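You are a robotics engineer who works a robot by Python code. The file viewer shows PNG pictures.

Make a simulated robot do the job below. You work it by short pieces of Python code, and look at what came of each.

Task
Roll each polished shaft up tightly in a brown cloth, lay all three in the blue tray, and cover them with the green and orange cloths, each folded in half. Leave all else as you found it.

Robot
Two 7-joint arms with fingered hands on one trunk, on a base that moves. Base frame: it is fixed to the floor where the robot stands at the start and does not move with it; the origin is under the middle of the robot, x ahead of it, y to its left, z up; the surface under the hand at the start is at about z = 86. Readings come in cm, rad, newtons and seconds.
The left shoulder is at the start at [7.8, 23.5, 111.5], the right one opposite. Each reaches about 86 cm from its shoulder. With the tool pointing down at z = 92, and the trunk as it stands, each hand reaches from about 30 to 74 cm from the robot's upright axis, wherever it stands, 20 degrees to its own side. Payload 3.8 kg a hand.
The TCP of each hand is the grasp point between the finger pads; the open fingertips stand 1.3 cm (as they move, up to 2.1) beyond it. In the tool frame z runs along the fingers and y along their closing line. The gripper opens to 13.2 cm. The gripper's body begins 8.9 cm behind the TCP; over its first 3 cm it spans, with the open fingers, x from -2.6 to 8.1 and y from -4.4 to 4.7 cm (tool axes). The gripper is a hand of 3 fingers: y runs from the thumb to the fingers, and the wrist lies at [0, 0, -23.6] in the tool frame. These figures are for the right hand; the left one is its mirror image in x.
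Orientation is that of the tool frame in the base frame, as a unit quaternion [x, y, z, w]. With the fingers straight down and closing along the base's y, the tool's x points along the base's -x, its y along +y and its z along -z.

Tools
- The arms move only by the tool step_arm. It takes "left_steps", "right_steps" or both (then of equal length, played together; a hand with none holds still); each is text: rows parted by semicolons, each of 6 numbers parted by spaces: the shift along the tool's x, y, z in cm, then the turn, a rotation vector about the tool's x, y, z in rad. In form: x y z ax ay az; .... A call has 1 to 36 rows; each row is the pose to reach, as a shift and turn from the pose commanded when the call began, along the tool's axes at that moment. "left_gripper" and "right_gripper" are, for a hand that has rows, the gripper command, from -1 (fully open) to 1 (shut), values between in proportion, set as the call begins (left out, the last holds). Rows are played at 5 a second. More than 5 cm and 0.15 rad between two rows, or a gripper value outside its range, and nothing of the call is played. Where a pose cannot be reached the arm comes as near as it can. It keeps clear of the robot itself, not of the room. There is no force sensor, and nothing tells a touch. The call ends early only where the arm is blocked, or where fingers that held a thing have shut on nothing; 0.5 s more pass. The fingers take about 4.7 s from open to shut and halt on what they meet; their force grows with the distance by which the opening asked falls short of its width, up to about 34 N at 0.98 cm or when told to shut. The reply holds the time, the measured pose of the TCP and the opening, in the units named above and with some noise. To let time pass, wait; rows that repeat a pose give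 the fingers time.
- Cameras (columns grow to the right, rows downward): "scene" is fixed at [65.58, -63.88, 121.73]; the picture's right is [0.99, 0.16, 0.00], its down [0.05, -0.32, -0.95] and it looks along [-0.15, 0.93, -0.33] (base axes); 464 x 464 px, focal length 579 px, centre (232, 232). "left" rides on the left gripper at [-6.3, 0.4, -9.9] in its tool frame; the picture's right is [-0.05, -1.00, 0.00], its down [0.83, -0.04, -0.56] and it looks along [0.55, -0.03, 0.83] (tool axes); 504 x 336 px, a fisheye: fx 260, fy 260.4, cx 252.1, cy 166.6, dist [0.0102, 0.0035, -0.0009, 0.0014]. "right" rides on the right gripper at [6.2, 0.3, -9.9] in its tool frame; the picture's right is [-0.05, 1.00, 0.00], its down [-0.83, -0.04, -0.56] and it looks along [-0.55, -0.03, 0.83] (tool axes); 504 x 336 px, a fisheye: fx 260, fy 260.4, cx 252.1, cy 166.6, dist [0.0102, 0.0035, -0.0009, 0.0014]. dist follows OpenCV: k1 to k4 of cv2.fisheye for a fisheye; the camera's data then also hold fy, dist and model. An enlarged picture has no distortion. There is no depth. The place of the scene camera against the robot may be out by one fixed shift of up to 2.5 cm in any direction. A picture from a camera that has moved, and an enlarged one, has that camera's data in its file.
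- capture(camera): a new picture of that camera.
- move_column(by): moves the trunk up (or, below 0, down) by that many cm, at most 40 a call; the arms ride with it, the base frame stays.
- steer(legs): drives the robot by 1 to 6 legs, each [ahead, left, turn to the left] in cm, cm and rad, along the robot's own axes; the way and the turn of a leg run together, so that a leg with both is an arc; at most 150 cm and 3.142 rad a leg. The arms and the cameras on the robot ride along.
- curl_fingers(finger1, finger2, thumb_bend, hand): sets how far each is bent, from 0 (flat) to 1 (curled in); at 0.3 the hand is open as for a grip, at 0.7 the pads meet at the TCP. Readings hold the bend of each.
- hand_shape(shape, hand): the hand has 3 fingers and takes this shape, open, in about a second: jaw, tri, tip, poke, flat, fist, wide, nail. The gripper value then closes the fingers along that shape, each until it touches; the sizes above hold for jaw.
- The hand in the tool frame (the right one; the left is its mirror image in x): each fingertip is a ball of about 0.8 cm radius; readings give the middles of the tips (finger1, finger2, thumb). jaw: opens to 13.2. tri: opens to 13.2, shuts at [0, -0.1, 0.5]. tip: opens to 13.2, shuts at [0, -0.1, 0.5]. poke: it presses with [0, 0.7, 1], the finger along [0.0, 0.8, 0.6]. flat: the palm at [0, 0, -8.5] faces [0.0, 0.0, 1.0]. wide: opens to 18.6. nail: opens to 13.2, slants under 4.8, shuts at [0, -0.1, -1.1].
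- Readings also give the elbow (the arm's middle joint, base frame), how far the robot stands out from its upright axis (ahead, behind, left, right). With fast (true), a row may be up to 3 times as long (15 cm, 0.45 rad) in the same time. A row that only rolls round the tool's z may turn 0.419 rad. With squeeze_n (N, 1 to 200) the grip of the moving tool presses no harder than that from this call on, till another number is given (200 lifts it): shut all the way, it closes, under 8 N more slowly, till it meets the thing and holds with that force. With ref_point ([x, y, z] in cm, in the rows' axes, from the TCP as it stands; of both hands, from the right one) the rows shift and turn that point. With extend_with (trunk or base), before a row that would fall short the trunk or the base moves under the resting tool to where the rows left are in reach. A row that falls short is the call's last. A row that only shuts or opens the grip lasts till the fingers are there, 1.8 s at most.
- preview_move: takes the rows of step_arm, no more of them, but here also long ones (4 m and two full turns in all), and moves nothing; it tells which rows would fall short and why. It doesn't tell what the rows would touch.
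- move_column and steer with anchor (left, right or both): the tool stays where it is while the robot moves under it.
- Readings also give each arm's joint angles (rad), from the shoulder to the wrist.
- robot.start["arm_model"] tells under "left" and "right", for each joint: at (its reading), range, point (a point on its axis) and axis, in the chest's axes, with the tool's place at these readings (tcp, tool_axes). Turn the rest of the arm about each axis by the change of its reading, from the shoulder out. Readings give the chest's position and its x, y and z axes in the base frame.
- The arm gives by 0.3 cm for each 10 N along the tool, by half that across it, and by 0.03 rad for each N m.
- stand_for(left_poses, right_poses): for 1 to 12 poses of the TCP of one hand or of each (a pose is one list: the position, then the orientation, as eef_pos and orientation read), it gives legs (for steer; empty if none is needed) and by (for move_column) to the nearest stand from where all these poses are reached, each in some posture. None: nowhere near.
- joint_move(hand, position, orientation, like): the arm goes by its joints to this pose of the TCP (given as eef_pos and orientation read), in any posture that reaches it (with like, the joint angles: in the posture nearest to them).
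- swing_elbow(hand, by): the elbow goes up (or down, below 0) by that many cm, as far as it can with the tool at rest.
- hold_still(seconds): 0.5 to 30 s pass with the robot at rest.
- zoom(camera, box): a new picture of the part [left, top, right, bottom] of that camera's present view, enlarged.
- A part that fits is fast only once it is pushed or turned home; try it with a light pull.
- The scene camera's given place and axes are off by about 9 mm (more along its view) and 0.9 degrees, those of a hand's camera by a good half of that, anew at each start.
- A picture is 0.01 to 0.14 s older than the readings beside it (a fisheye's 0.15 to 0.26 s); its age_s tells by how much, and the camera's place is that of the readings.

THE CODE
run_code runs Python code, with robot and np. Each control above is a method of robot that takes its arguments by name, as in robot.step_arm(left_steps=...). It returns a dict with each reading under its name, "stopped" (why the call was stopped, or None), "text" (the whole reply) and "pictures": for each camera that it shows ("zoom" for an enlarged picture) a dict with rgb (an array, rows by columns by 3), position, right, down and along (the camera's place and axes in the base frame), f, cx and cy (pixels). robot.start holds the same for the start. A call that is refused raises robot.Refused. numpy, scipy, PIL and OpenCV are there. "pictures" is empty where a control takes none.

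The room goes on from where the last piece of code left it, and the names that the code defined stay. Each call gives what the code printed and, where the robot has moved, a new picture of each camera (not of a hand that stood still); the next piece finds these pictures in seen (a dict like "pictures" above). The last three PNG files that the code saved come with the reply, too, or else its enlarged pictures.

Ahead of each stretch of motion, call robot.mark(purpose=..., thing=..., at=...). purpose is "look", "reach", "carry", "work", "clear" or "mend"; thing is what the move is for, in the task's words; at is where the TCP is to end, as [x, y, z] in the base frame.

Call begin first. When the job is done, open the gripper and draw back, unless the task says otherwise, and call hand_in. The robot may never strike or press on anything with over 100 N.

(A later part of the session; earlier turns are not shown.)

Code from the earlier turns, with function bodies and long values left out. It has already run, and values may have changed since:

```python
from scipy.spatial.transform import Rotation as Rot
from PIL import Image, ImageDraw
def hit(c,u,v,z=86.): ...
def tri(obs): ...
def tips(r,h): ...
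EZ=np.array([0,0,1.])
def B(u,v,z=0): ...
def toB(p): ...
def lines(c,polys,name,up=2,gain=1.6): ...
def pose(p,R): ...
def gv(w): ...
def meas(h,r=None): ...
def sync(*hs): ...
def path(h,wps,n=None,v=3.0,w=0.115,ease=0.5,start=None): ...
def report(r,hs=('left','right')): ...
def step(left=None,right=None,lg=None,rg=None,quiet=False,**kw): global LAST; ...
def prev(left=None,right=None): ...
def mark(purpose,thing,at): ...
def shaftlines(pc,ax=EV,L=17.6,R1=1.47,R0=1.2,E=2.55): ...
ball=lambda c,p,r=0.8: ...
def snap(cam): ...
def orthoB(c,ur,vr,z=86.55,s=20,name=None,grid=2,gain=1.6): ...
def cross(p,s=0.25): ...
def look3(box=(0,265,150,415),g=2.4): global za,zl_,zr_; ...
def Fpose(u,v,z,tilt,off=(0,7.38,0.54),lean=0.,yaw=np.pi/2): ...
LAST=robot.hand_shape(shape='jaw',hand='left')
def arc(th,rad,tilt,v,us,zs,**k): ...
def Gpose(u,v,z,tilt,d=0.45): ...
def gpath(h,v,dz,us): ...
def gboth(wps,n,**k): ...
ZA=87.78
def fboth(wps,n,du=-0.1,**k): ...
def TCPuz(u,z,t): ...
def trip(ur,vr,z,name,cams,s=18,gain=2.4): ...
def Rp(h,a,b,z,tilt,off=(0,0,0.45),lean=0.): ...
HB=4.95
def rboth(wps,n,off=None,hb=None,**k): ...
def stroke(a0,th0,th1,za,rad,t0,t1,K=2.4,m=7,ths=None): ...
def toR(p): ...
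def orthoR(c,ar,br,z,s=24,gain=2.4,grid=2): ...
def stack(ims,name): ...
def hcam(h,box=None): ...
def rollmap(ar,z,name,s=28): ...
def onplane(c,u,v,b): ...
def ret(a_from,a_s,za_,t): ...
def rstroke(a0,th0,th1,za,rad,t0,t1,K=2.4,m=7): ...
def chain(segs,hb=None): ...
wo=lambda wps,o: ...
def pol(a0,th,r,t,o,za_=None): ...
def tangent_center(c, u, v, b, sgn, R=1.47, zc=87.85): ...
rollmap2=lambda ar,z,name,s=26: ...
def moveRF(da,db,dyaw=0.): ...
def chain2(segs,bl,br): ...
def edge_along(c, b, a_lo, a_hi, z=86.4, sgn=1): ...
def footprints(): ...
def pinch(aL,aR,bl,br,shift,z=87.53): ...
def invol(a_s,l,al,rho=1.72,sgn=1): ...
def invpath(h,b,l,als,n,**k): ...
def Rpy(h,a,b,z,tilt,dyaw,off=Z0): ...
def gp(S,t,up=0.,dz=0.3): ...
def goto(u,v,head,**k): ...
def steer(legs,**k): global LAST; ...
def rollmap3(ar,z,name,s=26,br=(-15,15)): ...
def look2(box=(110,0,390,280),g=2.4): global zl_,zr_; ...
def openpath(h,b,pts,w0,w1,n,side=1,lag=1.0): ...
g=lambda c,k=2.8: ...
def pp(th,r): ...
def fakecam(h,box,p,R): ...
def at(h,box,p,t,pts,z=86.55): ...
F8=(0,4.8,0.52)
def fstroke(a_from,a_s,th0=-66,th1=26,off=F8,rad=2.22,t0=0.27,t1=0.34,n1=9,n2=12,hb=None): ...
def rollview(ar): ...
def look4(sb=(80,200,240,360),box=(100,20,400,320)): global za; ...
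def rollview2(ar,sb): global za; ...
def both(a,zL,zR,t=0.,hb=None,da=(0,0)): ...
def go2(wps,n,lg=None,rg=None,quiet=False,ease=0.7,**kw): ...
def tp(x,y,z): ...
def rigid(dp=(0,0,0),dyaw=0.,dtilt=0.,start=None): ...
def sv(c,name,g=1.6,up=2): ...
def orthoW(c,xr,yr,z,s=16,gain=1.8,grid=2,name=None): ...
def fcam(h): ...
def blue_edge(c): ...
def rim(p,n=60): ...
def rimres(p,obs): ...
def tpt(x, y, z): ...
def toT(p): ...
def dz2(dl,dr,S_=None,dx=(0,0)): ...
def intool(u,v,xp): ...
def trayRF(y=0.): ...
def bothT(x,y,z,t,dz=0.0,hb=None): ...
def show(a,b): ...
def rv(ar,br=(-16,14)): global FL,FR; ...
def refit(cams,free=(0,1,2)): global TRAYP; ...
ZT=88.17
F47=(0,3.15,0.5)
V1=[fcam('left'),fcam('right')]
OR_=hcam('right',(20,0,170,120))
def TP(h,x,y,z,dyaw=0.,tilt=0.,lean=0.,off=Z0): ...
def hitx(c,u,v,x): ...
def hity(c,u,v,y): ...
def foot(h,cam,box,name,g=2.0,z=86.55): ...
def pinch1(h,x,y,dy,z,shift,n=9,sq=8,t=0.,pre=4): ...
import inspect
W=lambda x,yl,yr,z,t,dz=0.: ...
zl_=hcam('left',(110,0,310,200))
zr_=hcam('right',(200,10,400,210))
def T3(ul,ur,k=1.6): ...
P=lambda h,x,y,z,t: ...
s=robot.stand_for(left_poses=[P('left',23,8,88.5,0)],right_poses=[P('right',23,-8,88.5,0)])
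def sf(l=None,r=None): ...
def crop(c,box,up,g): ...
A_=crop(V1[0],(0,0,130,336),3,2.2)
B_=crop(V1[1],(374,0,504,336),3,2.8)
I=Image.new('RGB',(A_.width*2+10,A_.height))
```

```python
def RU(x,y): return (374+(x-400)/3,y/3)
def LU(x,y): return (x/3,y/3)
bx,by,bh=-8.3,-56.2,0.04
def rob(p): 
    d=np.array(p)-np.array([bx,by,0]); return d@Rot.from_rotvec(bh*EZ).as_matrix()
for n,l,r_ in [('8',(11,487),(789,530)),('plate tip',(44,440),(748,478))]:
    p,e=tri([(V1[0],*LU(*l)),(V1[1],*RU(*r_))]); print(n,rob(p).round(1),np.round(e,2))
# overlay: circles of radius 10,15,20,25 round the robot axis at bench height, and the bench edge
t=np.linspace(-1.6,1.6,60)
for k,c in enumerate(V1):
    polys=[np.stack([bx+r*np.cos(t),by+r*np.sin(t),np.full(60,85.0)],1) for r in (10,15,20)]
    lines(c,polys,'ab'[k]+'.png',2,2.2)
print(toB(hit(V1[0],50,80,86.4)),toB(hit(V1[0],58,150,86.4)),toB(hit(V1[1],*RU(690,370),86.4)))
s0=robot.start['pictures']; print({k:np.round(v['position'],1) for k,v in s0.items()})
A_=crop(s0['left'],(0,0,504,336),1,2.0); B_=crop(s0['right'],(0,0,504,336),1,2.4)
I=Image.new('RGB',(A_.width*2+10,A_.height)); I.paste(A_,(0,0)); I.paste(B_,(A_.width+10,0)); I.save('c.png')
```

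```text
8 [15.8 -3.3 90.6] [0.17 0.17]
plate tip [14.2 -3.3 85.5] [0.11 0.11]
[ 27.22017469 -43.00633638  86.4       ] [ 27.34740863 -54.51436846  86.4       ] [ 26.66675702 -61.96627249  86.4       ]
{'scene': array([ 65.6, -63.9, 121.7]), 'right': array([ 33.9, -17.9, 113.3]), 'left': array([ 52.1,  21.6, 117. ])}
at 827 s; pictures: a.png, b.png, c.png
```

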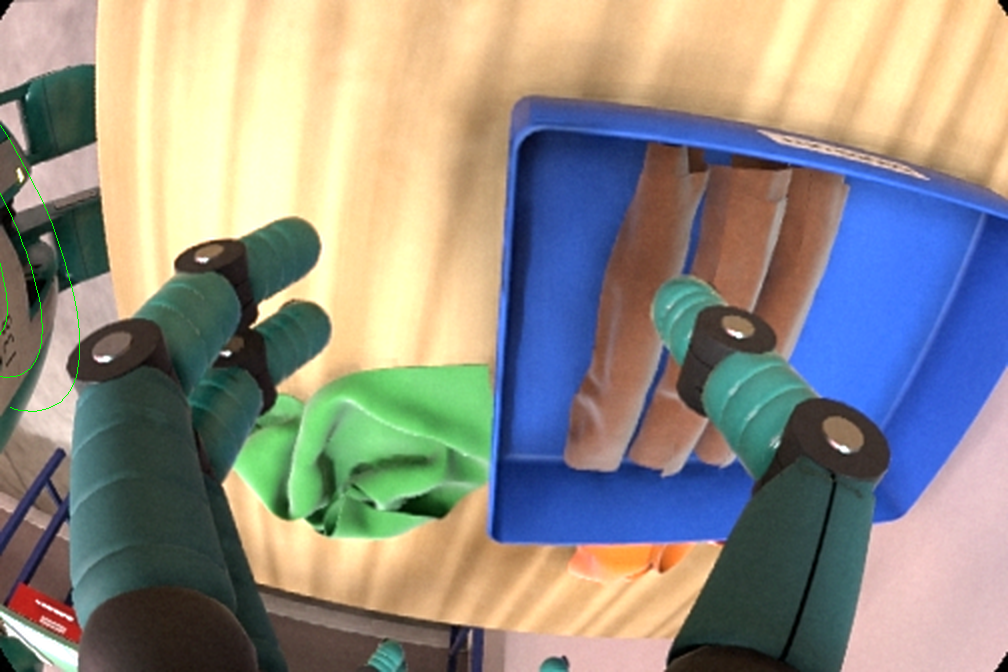

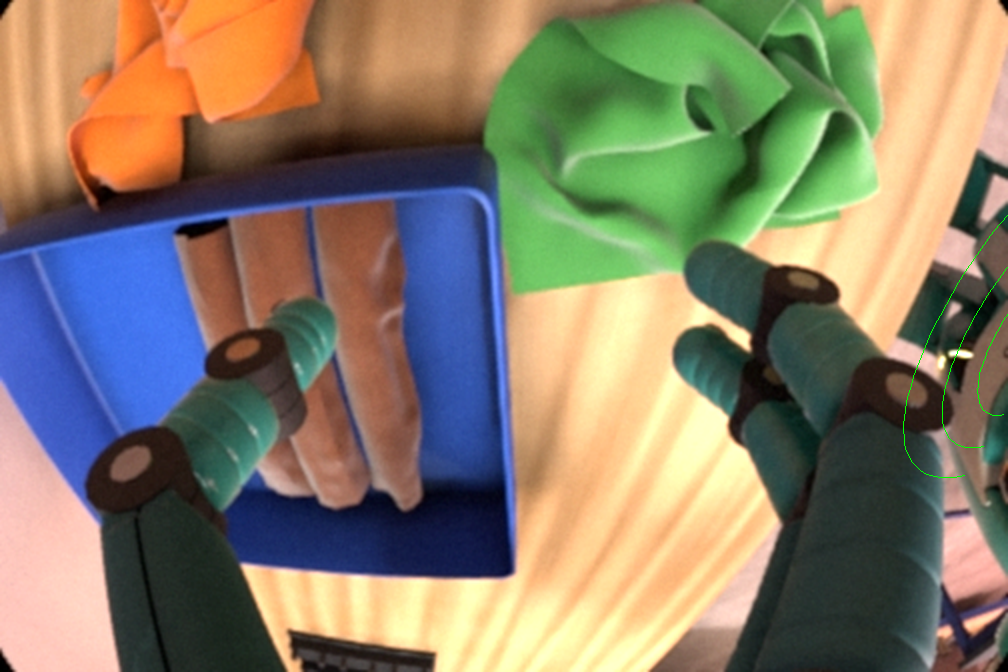

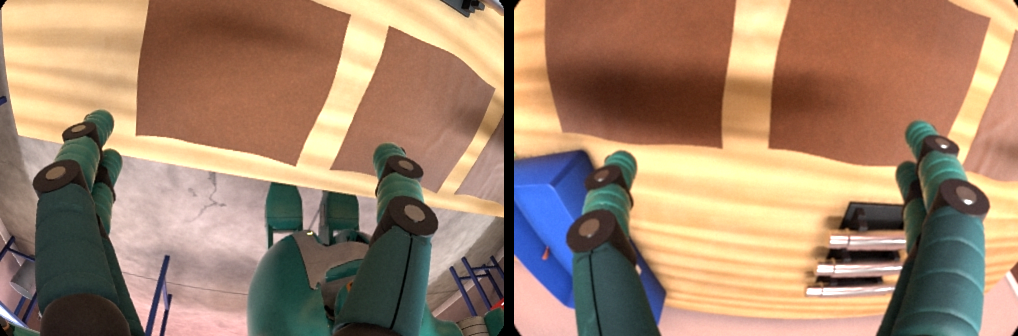

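```python
def shoulders(bx,by,bh):
    Rz=Rot.from_rotvec(bh*EZ).as_matrix(); return {h:np.array([bx,by,0])+Rz@np.array([8.6,s*23.5,111]) for h,s in(('left',1),('right',-1))}
def need(base,x,hb,z,tmax=0.9):
    S_=shoulders(*base)
    for t in np.arange(0,tmax,0.01):
        ok=True
        for h,s in(('left',1),('right',-1)):
            p,R=TP(h,x,s*hb,z,0,t)
            if np.linalg.norm(p-23.6*R[:,2]-S_[h])>62.5: ok=False
        if ok: return round(t,2)
print('now',need((-7.9,-56.38,0.039),21.5,9,93.4),need((-7.9,-56.38,0.039),17.6,5,88.3))
for u in (7.5,8.5,9.5):
    best=[]
    for v in np.arange(-58,-30,2.):
        for hd in np.arange(-0.35,0.1,0.025):
            b=B(u,v); best.append((need((b[0],b[1],hd),27,5,90) or 9,need((b[0],b[1],hd),22.5,8.5,88.5),round(v,1),round(hd,3),b[:2].round(1).tolist()))
    best.sort(key=lambda a:(a[0]+a[1])); print(u,best[:6])
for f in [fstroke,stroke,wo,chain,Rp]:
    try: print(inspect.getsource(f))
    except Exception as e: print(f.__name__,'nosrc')
print(HB,ZT,ZA,F8,F47)
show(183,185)
```

```text
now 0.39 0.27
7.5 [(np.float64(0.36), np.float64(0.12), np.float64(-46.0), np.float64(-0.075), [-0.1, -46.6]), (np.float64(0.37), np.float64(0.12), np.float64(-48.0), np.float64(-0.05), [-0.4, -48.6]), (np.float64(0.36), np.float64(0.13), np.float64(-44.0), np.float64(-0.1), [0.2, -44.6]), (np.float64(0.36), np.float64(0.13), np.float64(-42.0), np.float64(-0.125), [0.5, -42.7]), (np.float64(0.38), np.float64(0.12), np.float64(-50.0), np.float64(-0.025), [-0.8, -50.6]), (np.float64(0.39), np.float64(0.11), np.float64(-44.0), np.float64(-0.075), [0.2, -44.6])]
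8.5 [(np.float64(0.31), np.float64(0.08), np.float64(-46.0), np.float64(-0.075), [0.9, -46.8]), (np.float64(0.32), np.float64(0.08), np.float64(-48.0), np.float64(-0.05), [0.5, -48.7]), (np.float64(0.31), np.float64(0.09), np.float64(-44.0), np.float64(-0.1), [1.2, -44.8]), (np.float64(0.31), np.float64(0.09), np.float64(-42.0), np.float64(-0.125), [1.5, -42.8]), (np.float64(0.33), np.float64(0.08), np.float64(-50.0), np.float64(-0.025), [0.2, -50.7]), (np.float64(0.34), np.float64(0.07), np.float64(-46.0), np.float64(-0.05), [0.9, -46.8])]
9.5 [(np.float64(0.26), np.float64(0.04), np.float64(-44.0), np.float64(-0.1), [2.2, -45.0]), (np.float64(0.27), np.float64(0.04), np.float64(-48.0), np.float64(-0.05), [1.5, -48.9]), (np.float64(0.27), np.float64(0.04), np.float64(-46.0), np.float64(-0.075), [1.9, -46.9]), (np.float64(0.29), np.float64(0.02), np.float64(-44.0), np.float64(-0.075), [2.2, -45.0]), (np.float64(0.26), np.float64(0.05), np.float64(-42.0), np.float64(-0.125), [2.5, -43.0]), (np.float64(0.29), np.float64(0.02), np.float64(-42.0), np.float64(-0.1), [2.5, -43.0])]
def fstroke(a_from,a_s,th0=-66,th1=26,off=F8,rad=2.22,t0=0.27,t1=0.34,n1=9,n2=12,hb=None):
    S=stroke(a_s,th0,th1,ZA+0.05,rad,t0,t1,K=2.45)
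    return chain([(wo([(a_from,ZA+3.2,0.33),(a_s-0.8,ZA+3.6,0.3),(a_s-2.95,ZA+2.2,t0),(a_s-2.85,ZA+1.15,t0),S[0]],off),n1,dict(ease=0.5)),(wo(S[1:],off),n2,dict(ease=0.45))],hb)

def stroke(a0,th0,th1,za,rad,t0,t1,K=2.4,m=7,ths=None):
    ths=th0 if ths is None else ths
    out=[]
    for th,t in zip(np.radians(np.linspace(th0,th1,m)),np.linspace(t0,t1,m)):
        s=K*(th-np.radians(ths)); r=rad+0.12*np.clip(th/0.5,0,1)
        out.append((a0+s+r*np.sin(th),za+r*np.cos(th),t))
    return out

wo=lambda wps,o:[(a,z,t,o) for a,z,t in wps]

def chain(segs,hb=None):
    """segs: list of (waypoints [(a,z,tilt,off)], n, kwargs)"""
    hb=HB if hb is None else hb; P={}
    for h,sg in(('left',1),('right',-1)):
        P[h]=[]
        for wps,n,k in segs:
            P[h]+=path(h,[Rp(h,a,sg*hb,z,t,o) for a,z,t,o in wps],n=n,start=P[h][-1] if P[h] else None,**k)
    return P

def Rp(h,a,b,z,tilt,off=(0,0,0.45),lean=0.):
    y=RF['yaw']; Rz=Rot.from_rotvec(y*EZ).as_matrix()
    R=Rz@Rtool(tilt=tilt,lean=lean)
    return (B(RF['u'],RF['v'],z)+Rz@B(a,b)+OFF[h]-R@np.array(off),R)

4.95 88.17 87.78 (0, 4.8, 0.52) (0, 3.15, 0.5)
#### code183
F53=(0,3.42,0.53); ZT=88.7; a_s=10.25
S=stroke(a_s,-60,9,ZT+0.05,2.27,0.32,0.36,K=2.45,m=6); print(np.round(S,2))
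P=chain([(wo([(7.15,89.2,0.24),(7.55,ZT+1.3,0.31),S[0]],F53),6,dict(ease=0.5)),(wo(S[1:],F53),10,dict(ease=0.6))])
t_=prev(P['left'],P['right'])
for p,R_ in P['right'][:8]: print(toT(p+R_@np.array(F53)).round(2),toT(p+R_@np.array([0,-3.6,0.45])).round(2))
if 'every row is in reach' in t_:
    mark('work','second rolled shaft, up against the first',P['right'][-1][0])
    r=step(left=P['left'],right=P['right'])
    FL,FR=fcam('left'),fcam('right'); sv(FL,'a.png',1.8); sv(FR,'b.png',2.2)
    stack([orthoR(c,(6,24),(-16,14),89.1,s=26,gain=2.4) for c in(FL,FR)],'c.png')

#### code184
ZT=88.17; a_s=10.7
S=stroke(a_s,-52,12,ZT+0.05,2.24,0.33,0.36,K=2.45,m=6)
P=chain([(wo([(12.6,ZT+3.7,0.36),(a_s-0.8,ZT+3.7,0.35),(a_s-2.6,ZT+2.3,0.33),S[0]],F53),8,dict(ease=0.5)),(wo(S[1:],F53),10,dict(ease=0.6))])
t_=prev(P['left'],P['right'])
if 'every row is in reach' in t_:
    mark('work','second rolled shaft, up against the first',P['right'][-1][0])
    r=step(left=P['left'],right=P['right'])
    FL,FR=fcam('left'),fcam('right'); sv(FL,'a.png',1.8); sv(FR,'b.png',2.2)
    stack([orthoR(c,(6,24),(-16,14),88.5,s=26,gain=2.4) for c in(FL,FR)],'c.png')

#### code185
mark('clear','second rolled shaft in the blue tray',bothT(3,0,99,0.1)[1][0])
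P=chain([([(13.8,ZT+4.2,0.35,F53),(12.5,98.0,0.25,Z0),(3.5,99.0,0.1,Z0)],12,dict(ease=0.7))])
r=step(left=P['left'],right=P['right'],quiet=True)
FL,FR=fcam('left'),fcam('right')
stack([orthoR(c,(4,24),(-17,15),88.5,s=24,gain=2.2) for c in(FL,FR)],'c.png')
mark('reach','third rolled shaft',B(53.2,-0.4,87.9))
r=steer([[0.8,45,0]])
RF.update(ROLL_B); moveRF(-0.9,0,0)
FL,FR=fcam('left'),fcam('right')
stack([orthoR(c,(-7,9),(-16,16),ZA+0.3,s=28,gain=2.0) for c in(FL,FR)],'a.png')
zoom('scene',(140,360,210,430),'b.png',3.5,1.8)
at 827 s; pictures: none, as the robot has not moved
```

```python
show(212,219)
zo=hcam('left',(160,185,270,260)); sv(zo,'a.png',1.7,2)
sv(OR_,'b.png',1.7,2)
```

```text
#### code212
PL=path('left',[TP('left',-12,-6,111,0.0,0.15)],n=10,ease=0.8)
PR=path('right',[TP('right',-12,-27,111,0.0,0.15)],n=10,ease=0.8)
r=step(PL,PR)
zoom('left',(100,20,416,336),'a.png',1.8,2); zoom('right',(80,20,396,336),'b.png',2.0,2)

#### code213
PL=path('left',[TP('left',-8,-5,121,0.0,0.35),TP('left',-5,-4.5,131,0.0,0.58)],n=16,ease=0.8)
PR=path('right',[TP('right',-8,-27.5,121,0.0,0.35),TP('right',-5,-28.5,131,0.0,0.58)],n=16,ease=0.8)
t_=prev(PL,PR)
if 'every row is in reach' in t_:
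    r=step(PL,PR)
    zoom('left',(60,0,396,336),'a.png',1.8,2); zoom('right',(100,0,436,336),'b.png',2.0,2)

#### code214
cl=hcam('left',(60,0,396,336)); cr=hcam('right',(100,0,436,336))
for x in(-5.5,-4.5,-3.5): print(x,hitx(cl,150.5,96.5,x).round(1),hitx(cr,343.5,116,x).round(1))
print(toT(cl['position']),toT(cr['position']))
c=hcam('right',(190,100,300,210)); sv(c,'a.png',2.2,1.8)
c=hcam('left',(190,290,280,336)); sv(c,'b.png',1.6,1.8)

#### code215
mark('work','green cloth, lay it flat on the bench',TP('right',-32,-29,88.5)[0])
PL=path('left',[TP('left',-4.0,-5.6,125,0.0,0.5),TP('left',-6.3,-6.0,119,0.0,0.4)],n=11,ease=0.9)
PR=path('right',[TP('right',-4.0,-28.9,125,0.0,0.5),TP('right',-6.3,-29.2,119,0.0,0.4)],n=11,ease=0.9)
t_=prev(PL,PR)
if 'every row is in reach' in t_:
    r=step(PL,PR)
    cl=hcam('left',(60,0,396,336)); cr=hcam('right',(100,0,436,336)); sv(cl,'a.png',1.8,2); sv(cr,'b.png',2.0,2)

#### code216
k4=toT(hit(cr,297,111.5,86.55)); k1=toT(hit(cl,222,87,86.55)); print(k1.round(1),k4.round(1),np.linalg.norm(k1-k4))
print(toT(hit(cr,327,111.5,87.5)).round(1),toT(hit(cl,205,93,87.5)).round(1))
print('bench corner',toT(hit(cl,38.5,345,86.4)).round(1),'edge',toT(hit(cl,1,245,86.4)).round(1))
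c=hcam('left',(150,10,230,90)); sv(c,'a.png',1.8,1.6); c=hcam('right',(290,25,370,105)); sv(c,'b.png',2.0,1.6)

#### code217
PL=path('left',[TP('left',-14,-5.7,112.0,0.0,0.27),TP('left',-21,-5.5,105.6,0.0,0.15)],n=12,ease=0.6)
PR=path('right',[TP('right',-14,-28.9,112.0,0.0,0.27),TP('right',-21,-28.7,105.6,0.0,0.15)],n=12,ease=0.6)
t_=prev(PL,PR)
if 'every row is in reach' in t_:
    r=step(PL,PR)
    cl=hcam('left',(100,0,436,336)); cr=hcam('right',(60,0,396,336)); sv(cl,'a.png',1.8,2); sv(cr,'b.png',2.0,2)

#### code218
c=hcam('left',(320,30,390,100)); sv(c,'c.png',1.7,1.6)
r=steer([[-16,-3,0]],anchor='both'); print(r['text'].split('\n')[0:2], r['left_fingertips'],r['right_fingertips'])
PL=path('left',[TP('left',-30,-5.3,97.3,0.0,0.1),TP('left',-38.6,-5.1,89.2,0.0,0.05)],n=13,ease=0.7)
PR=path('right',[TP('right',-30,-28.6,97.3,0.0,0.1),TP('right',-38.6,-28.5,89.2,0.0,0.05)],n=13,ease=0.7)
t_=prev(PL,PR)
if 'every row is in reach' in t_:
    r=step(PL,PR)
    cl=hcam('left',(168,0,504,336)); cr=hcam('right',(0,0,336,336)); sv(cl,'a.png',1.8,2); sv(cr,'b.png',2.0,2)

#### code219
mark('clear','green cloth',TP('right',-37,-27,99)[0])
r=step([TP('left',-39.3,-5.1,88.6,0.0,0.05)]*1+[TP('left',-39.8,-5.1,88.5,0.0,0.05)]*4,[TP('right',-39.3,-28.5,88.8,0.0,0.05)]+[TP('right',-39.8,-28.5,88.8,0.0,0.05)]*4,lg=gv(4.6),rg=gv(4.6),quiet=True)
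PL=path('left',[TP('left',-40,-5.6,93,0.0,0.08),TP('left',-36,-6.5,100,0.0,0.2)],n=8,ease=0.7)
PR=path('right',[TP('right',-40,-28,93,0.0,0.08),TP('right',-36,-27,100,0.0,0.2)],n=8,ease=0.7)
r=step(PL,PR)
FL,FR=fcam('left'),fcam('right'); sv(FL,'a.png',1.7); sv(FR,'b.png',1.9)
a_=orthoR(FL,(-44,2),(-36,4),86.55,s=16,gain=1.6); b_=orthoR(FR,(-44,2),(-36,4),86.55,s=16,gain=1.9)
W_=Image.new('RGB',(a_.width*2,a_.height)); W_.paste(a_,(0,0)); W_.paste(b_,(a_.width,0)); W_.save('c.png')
at 827 s; pictures: a.png, b.png
```

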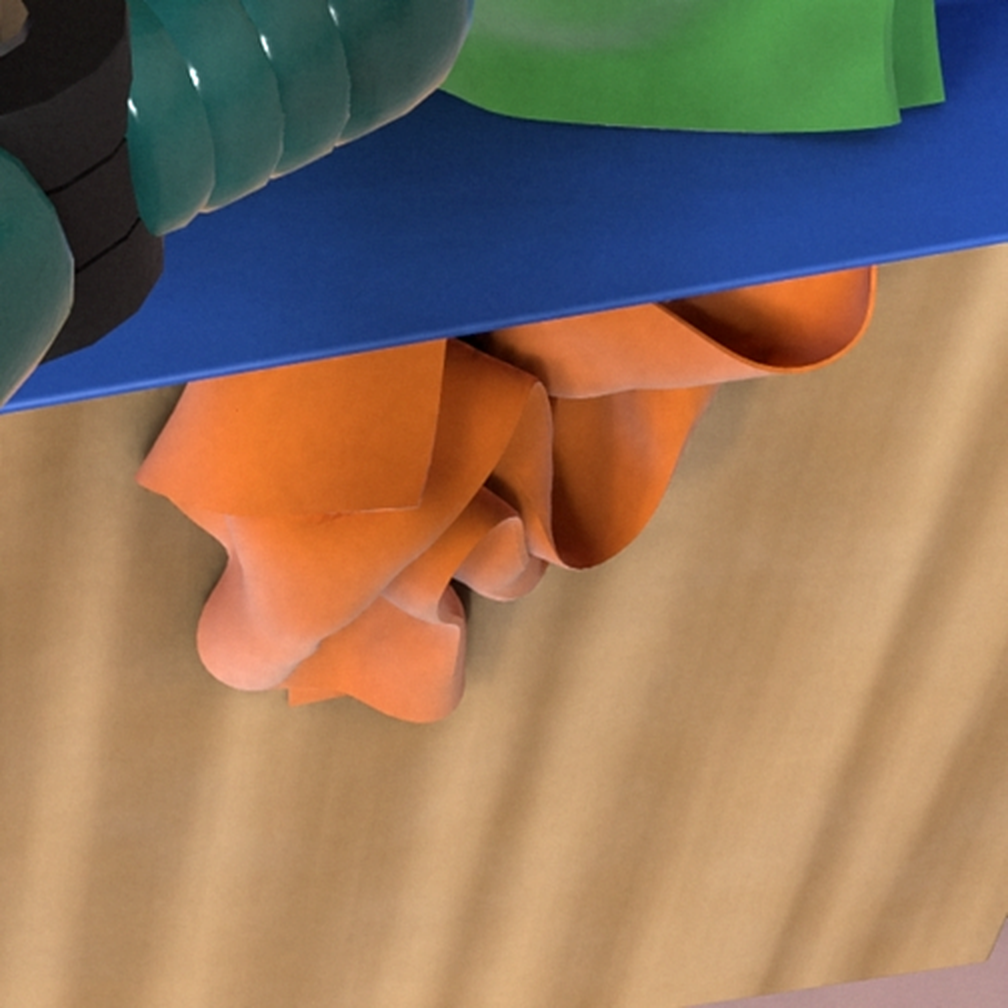

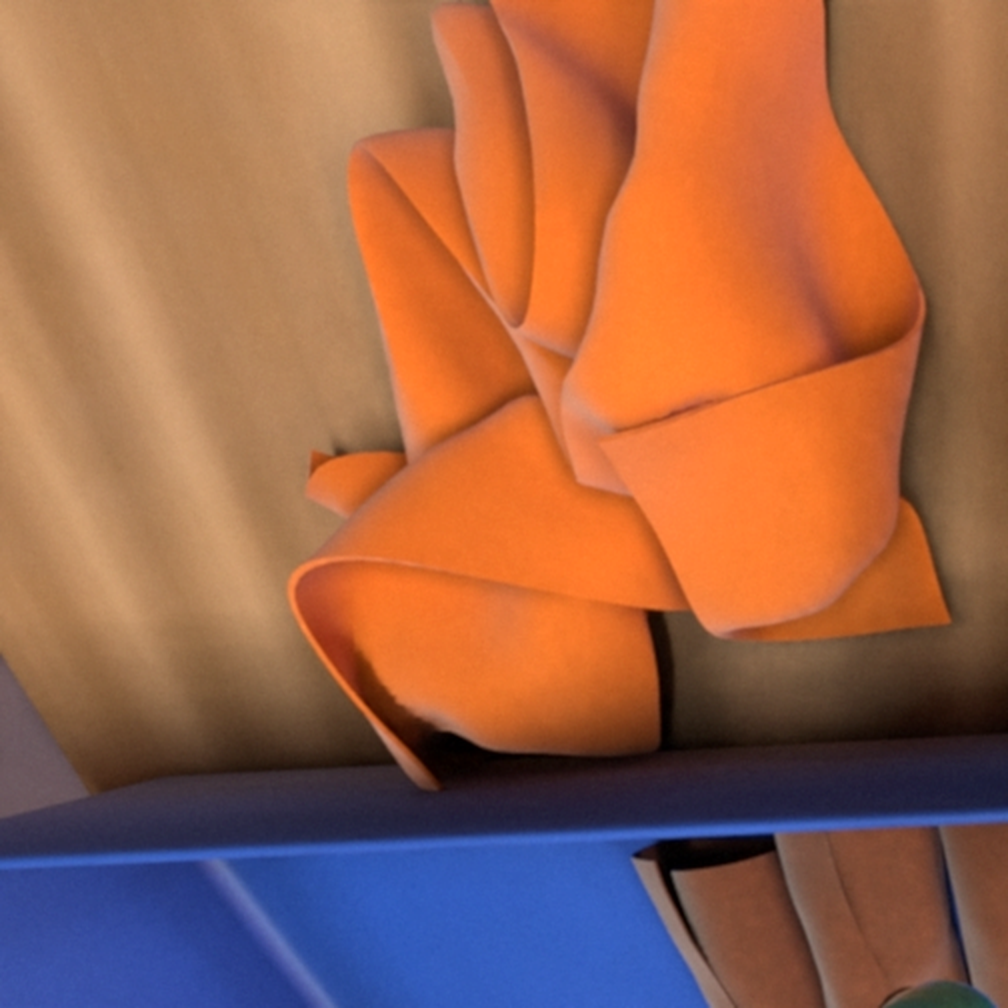

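```python
mark('reach','orange cloth',tpt(23.5,-17.3,90.5))
leg=goto(7.8,-52,0.0); print(leg)
r=steer([leg])
PL=path('left',[TP('left',9,-2.0,112,0,0.12)],n=12,ease=1)
PR=path('right',[TP('right',16,-24,111,0,0.2),TP('right',15,-32,106,0,0.12)],n=12,ease=1)
t_=prev(PL,PR)
if 'every row is in reach' in t_:
    r=step(PL,PR,rg=gv(6))
    FL,FR=fcam('left'),fcam('right'); p_=refit([FL,FR])
    lines(FL,[rim(p_)],'a.png',2,1.8); lines(FR,[rim(p_)],'b.png',2,2.0)
```

```text
[7.175596532271792, 3.665327782991148, -0.039]
None [-1.23, -52.82, -0.001] [  7.41 -52.31   0.  ]
left [ 74.94 -34.3  114.74]
right [ 78.04 -51.07 115.02]
every row is in reach
t=831.3 left: B[ 66.32 -47.18 111.74] err[ 0.09  0.04 -0.01] rot[-0.     0.001 -0.002] w=3.55 tips=[[-1.22, 2.64, 0.46], [1.14, 2.59, 0.59], [0.01, -2.69, 0.41]]
t=831.3 right: B[ 78.67 -75.26 106.  ] err[ 0.05 -0.02  0.  ] rot[ 0.001  0.003 -0.002] w=5.96 tips=[[1.14, 3.71, 0.58], [-1.29, 3.75, 0.53], [0.04, -3.95, 0.39]]
fit [ 66.528 -55.039   0.048  18.315  13.847  94.902] was [ 66.421 -54.97    0.052  18.315  13.847  94.902] 580 758
at 831 s; pictures: scene, right, left, a.png, b.png
```

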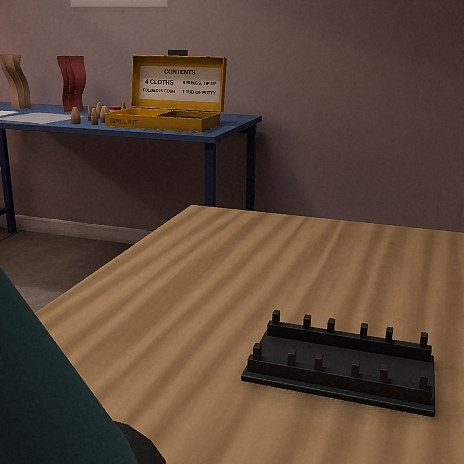

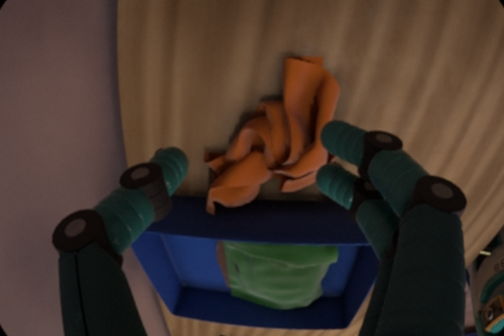

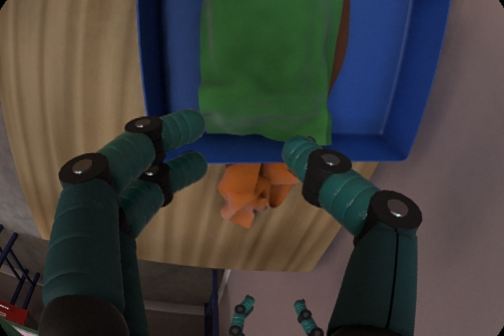

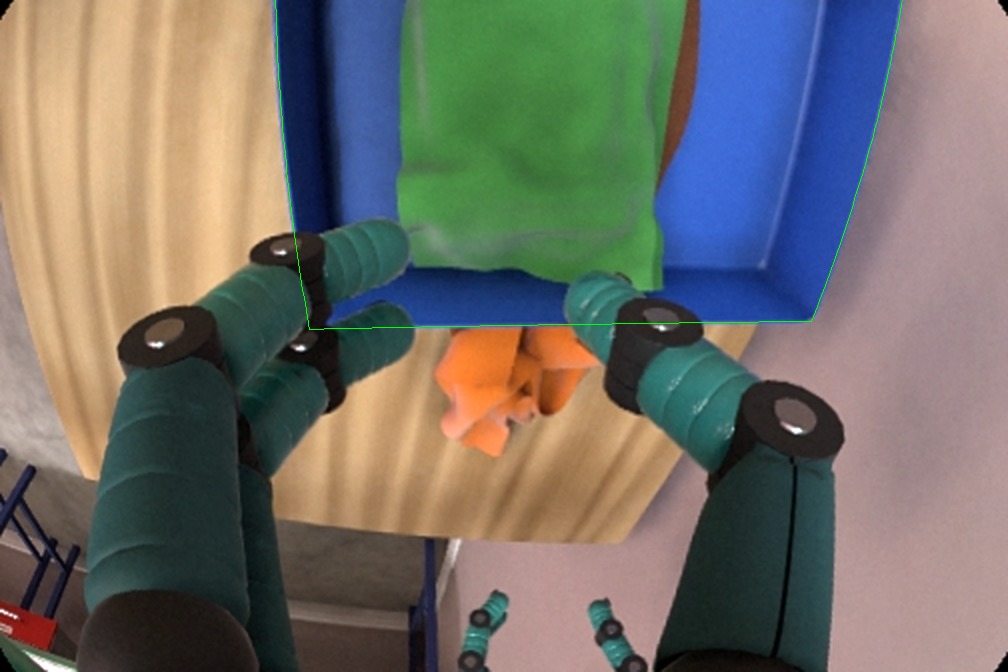

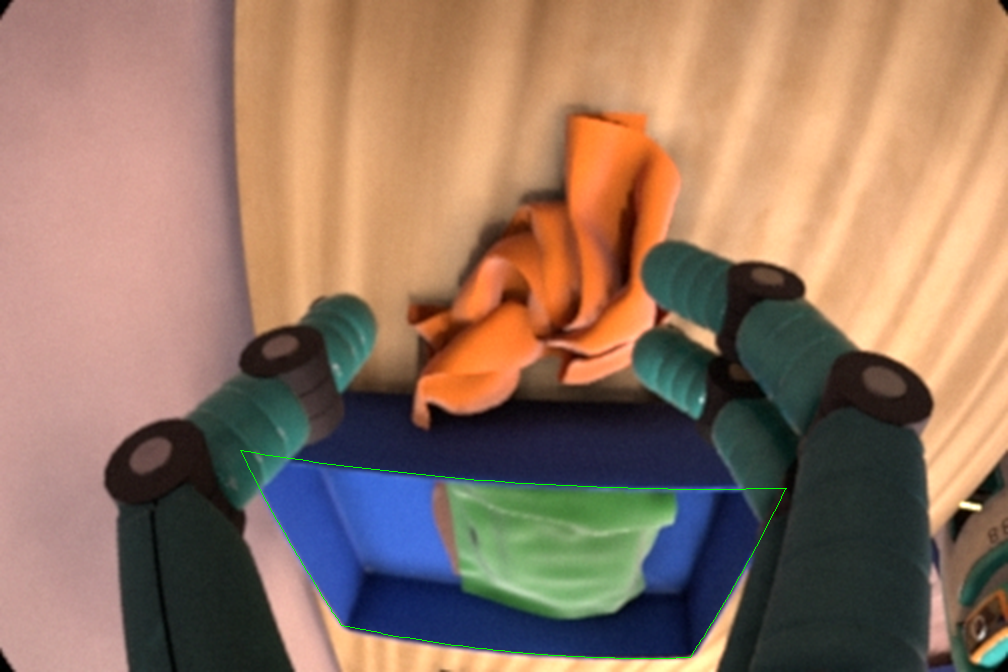

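```python
TRAYP=p_.copy(); trayRF(0)
oR=hcam('right',(190,50,360,220)); sv(oR,'a.png',1.7,2)
oL=hcam('left',(210,150,310,235)); sv(oL,'b.png',1.6,2)
gR=hcam('right',(205,215,350,336)); sv(gR,'c.png',2.0,2)
gL=hcam('left',(180,0,360,160))
print(toT(oR['position']),toT(oL['position']))
```

```text
[ 13.51974964 -38.23146592 115.25720662] [  7.7199799    4.39278929 122.02582923]
at 831 s; pictures: a.png, b.png, c.png
```

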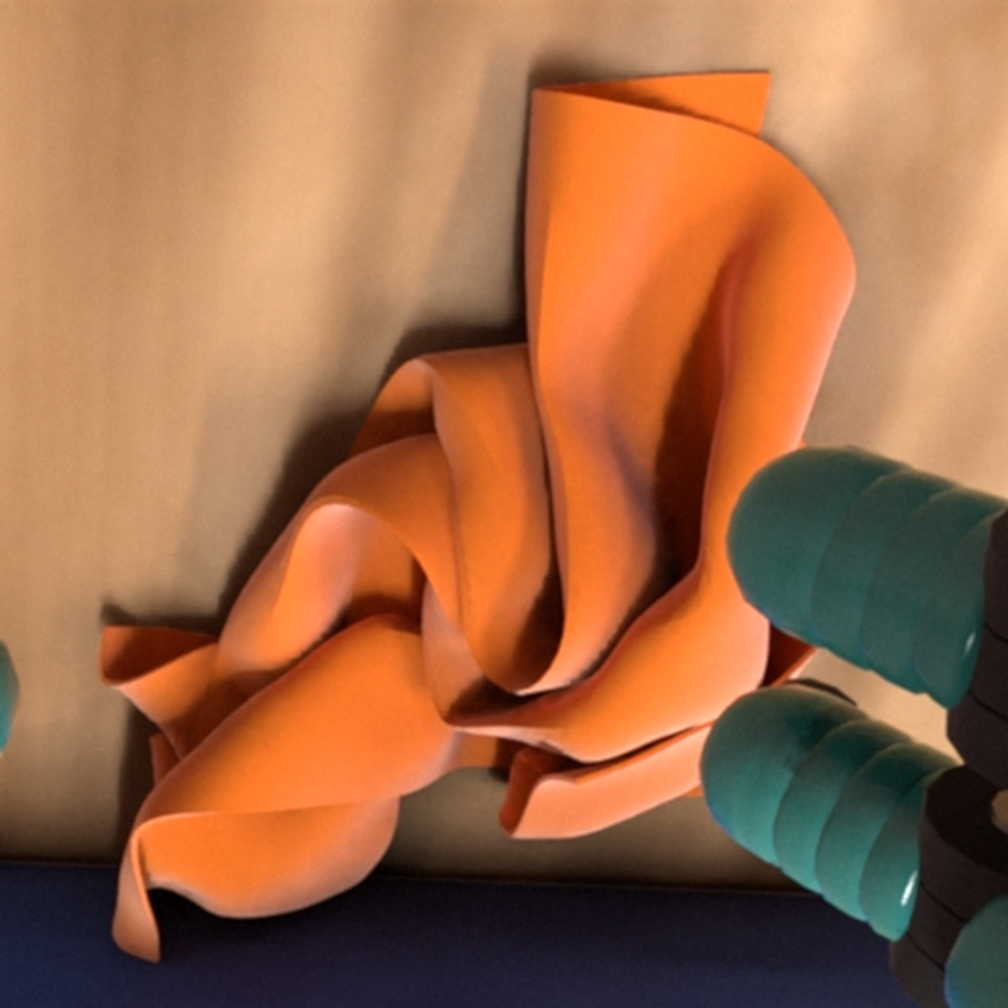

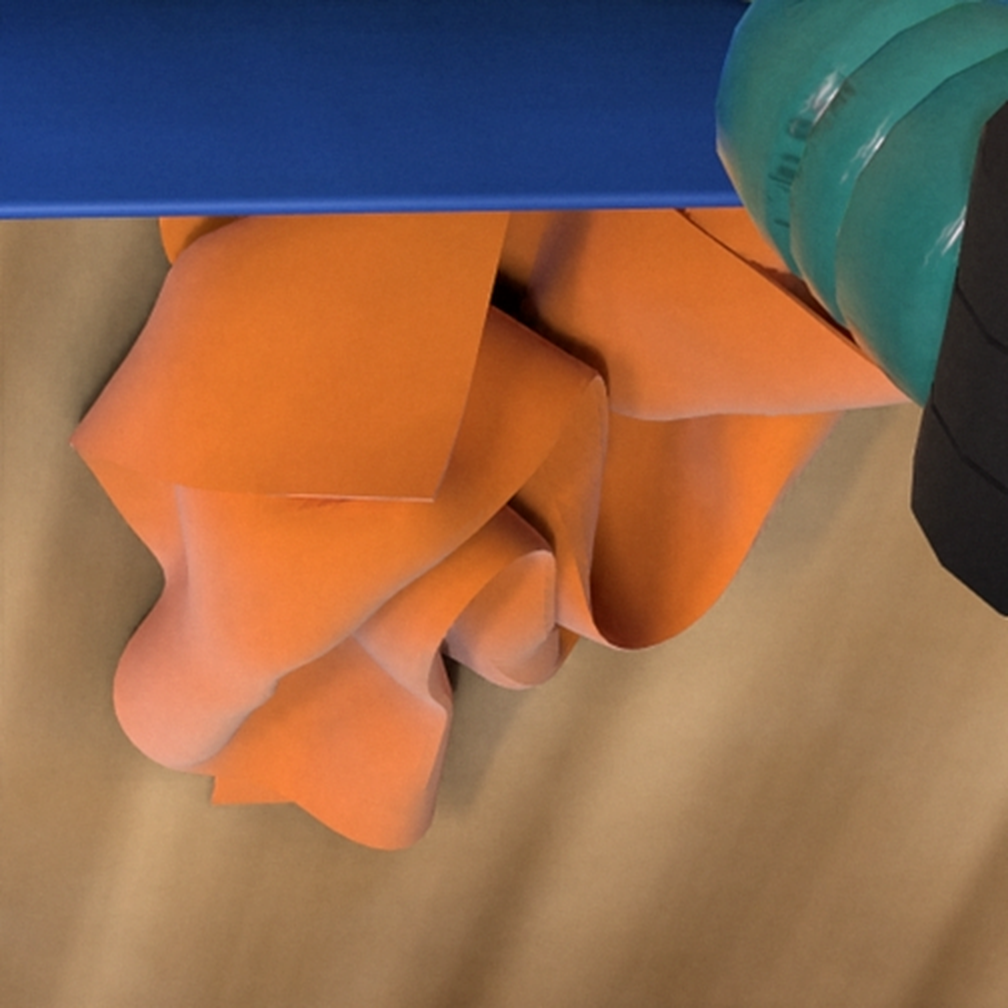

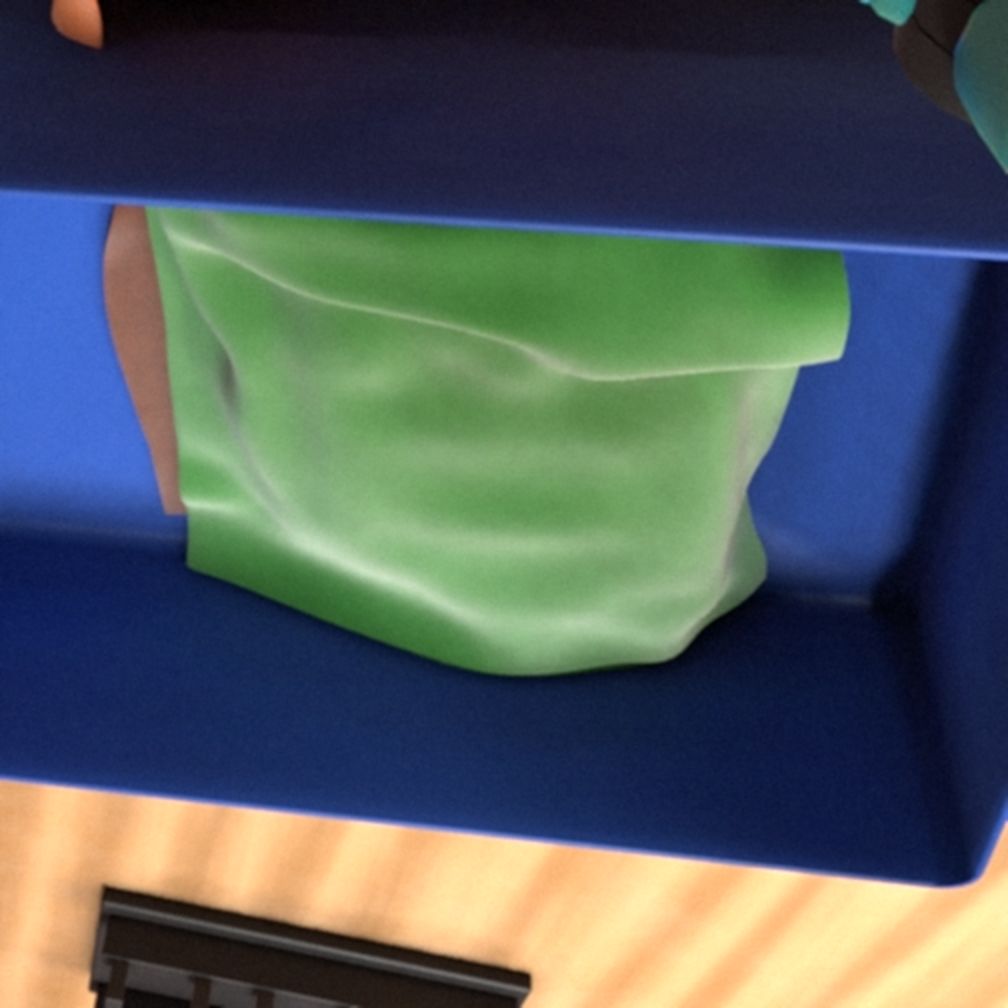

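```python
print('entry',hity(oR,158/2,960/2,-13.8).round(2),hity(OR_,435/2,790/2,-13.8).round(2))
def curve_tri(c1,pts1,c2,pts2,up=2):
    # for each point on curve 1 find the crossing of its ray with the surface of rays of curve 2
    P2=np.array(pts2,float)/up; P2=np.concatenate([np.linspace(P2[i],P2[i+1],25) for i in range(len(P2)-1)])
    out=[]
    for u,v in pts1:
        b=[(tri([(c1,u/up,v/up),(c2,*q)]),q) for q in P2]; (p,e),q=min(b,key=lambda a:a[0][1][0]); out.append(toT(p)); print((u,v),toT(p).round(2),np.round(e[0],2),(q*up).round())
    return np.array(out)
E_R=[(158,960),(130,953),(113,930),(120,880),(135,832),(160,817),(250,812),(330,805),(398,797)]
E_O=[(435,790),(415,785),(370,720),(310,630),(290,590),(305,567),(350,557),(480,577),(660,610)]
E_Z=[(877,265),(872,320),(845,358),(800,373),(740,358),(655,303)]
for u,v in E_O[:7]:
    print((u,v),[hity(OR_,u/2,v/2,y).round(1).tolist() for y in(-15,-17,-19)])
print(toT(OR_['position']),toT(zo['position']))
curve_tri(zo,E_Z,oR,E_R); print(); curve_tri(zo,E_Z,OR_,E_O)
for n,a,b in [('O1',(434,499),(605,437)),]:
    p,e=tri([(oL,a[0]/2,a[1]/2),(OR_,b[0]/2,b[1]/2)]); print(n,toT(p).round(2),e)
print('O4',toT(hit(oR,385,36,86.55)).round(2),toT(hit(oL,107,402,86.55)).round(2),'O2',toT(hit(OR_,475,311,86.55)).round(2),'O3',toT(hit(oR,52,314,86.8)).round(2))
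```

```text
entry [ 22.88 -13.8   90.77] [ 23.04 -13.8   90.73]
(435, 790) [[18.2, -15.0, 95.4], [10.1, -17.0, 103.1], [2.1, -19.0, 110.8]]
(415, 785) [[19.1, -15.0, 94.9], [10.7, -17.0, 102.8], [2.3, -19.0, 110.7]]
(370, 720) [[28.0, -15.0, 86.7], [16.0, -17.0, 97.9], [3.9, -19.0, 109.2]]
(310, 630) [[61.2, -15.0, 56.0], [35.7, -17.0, 79.7], [10.2, -19.0, 103.4]]
(290, 590) [[112.4, -15.0, 7.8], [66.1, -17.0, 51.1], [19.8, -19.0, 94.4]]
(305, 567) [[193.5, -15.0, -73.3], [114.3, -17.0, 2.9], [35.0, -19.0, 79.1]]
(350, 557) [[248.3, -15.0, -139.1], [146.8, -17.0, -36.2], [45.3, -19.0, 66.8]]
[ -1.63735716 -19.92579508 114.39923198] [  9.70879234  14.41783276 124.4374427 ]
(877, 265) [ 22.49 -15.95  92.82] 0.0 [140. 956.]
(872, 320) [ 22.75 -18.15  92.16] 0.0 [125. 864.]
(845, 358) [ 22.22 -19.2   92.11] 0.01 [142. 828.]
(800, 373) [ 21.27 -19.51  92.  ] 0.01 [182. 816.]
(740, 358) [ 20.05 -19.27  91.47] 0.0 [242. 812.]
(655, 303) [ 18.47 -18.51  90.13] 0.02 [323. 806.]

(877, 265) [ 23.91 -19.34  89.29] 0.0 [324. 563.]
(872, 320) [ 23.02 -18.88  91.41] 0.04 [290. 590.]
(845, 358) [ 22.09 -18.93  92.3 ] 0.06 [290. 590.]
(800, 373) [ 21.21 -19.38  92.13] 0.0 [316. 564.]
(740, 358) [ 18.91 -15.55  95.11] 0.0 [400. 763.]
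(655, 303) [ 18.53 -18.69  89.94] 0.0 [518. 584.]
O1 [ 13.   -21.35  92.29] [np.float64(0.17643741731103546), np.float64(0.17643741731101004)]
O4 [  9.67 -33.59  86.55] [  9.86 -34.    86.55] O2 [  8.89 -16.99  86.55] O3 [ 24.35 -21.19  86.8 ]
at 831 s; pictures: none, as the robot has not moved
```

```python
mark('reach','orange cloth, its edge caught at the tray wall',tpt(22.9,-17,90.8))
tl=0.17
PR=path('right',[TP('right',20.5,-22,100.5,0,tl,0.06),TP('right',22.3,-17.4,94.4,0,tl,0.1)],n=12,ease=0.9)
t_=prev(None,PR+[TP('right',22.9,-17,90.7,0,tl,0.1),TP('right',23,-14,101,0,tl,0.1),TP('right',22,-14.5,107,0,tl+0.05,0.1)])
if 'every row is in reach' in t_:
    r=step(None,PR,rg=gv(2.7))
    print(toT(tips(r,'right')).round(2))
    cr=hcam('right',(160,40,360,240)); sv(cr,'a.png',2.0,2)
    cl=hcam('left',(240,110,340,200)); sv(cl,'b.png',1.8,2)
```

```text
right hand would fall short: row 14, 15 (row 14: joint 7 at its end (1 is at the shoulder); short by 3.2 cm and 0.0 rad; another posture of the arm reaches the last pose; with extend_with the robot looks for a place from which the rows are in reach)
at 831 s; pictures: scene
```

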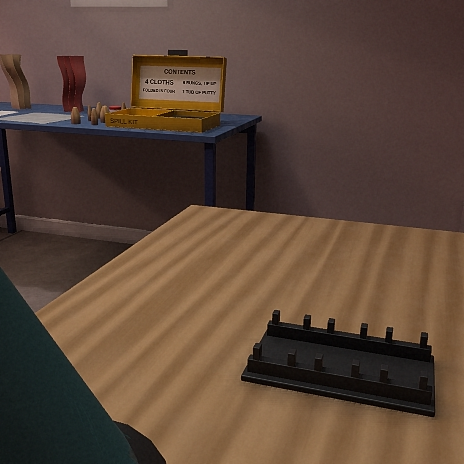

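```python
dy=-0.12
PR=path('right',[TP('right',20.5,-22,100.5,dy,tl+0.03,0.06),TP('right',22.3,-17.4,94.4,dy,tl,0.1)],n=12,ease=0.9)
t_=prev(None,PR+[TP('right',22.9,-17,90.7,dy,tl,0.1),TP('right',23,-16.5,94,dy,tl+0.04,0.1),TP('right',23,-14,101,dy,tl+0.15,0.1),TP('right',22,-14.5,107,dy,tl+0.25,0.1)])
if 'every row is in reach' in t_:
    r=step(None,PR,rg=gv(2.7))
    print(toT(tips(r,'right')).round(2))
    cr=hcam('right',(160,40,360,240)); sv(cr,'a.png',2.0,2)
    cl=hcam('left',(240,110,340,200)); sv(cl,'b.png',1.8,2)
```

```text
every row is in reach
t=834.2 right: B[ 82.69 -59.5   94.28] err[ 0.02 -0.   -0.12] rot[ 0.003  0.005 -0.004] w=2.58 tips=[[1.11, 2.03, 0.5], [-1.19, 2.22, 0.59], [-0.04, -2.17, 0.36]]
[[ 20.28 -18.17  93.35]
 [ 20.39 -15.86  93.51]
 [ 24.5  -17.64  94.26]]
at 834 s; pictures: scene, right, a.png, b.png
```

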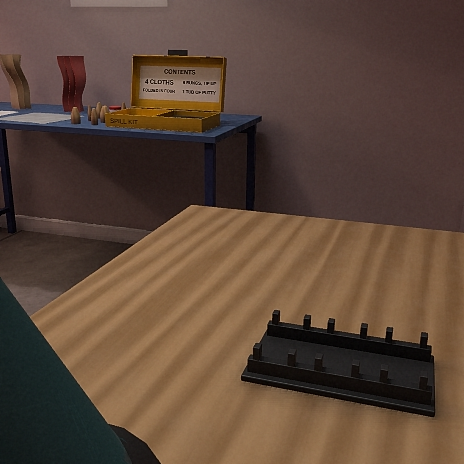

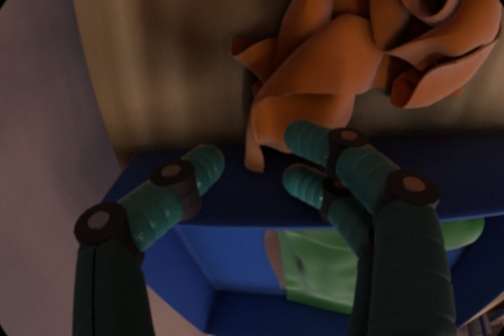

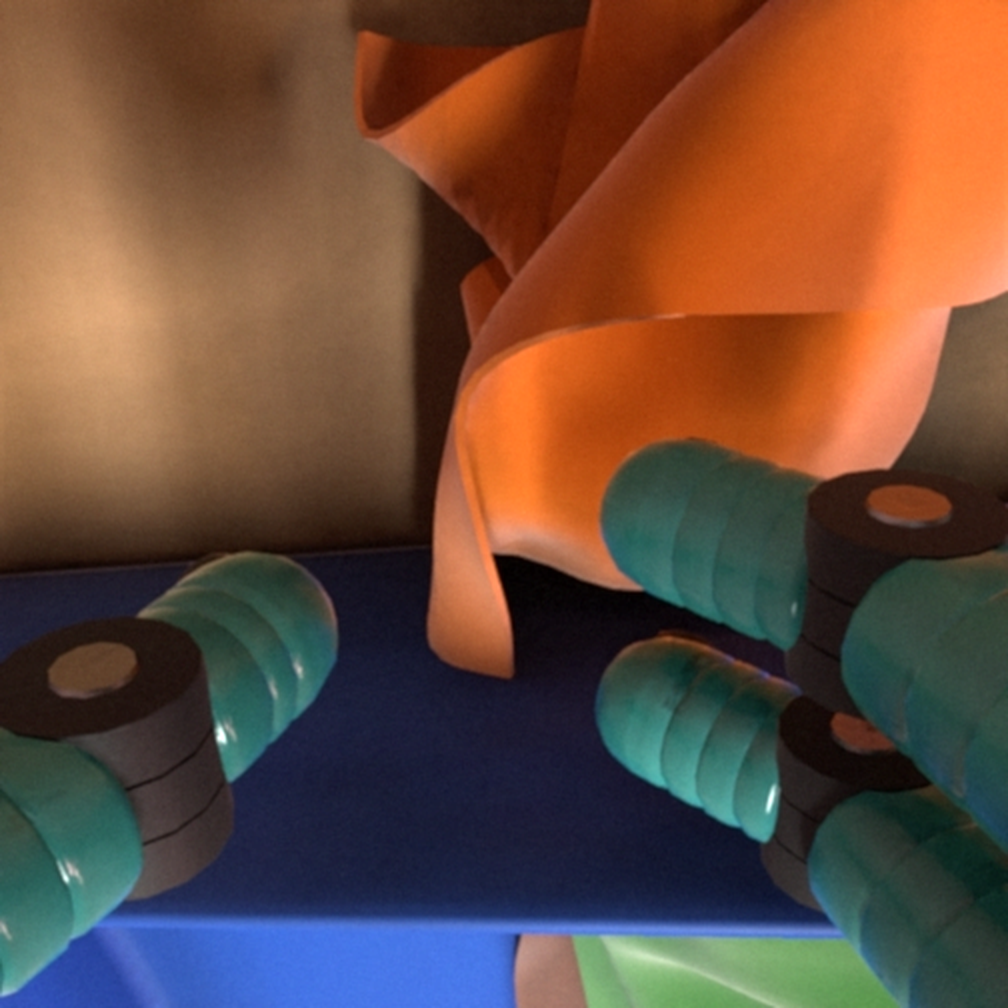

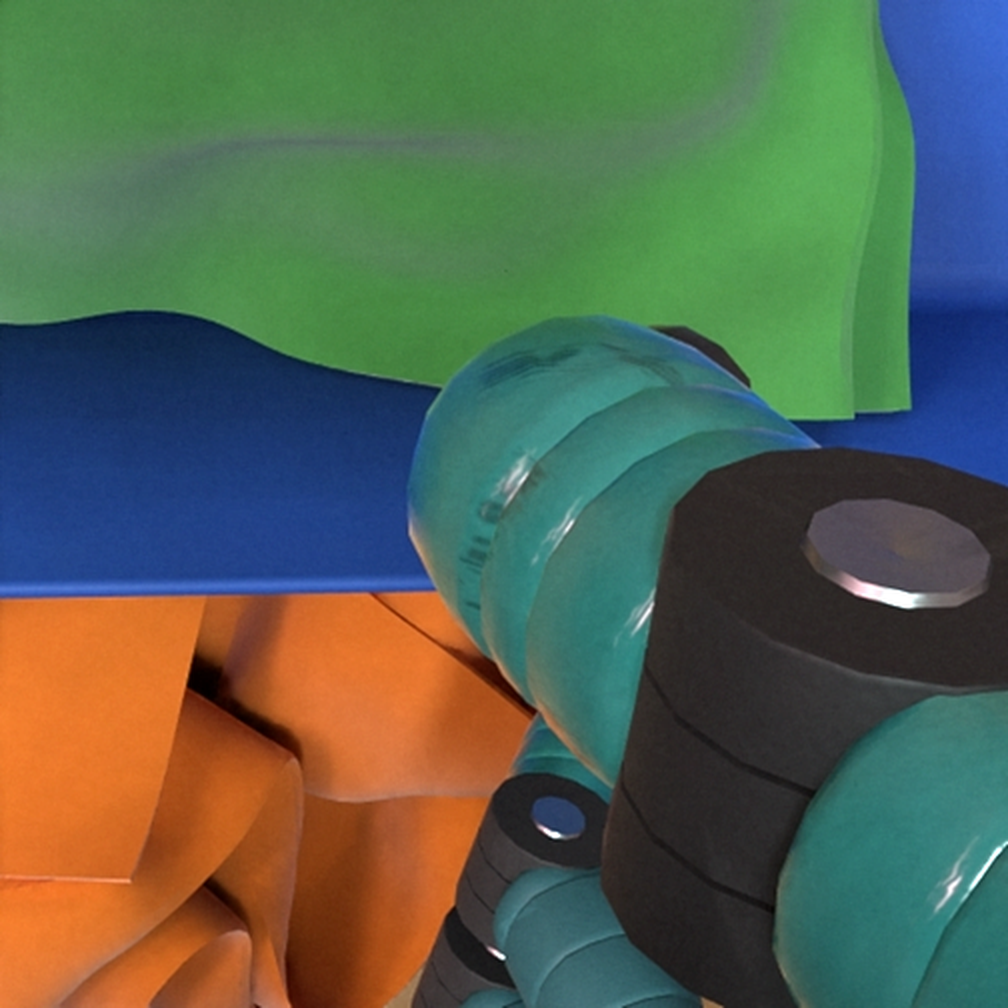

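```python
E_N=[(513,677),(505,600),(480,520),(462,430),(470,390),(510,350),(600,325),(700,316)]
curve_tri(zo,E_Z[:5],cr,E_N)
print(hity(cr,513/2,677/2,-13.8).round(2),hity(cr,432/2,645/2,-13.8).round(2))
G=TP('right',23.1,-16.9,90.6,dy,tl,0.1)
r=step(None,path('right',[G],n=5,ease=1))
r=step(None,[G]*7,rg=1,squeeze_n=12)
cr=hcam('right',(150,40,350,240)); sv(cr,'a.png',2.4,2)
```

```text
(877, 265) [ 22.28 -15.83  92.91] 0.16 [513. 677.]
(872, 320) [ 22.01 -16.56  93.72] 0.1 [513. 677.]
(845, 358) [ 22.17 -19.06  92.24] 0.0 [467. 403.]
(800, 373) [ 21.26 -19.54  91.97] 0.0 [551. 339.]
(740, 358) [ 20.07 -19.35  91.4 ] 0.0 [675. 318.]
[ 22.74 -13.8   90.53] [ 24.09 -13.8   89.73]
t=835.7 right: B[ 83.37 -58.75  90.57] err[ 0.02  0.09 -0.03] rot[ 0.004  0.007 -0.003] w=2.58 tips=[[1.11, 2.03, 0.5], [-1.19, 2.22, 0.59], [-0.04, -2.17, 0.36]]
t=838.6 right: B[ 83.28 -58.65  90.53] err[-0.07  0.2  -0.07] rot[0.005 0.005 0.002] w=0.0 tips=[[1.2, 0.27, 0.48], [-1.19, 0.34, 0.73], [-0.01, -0.66, 0.55]]
at 839 s; pictures: scene, right, a.png
```

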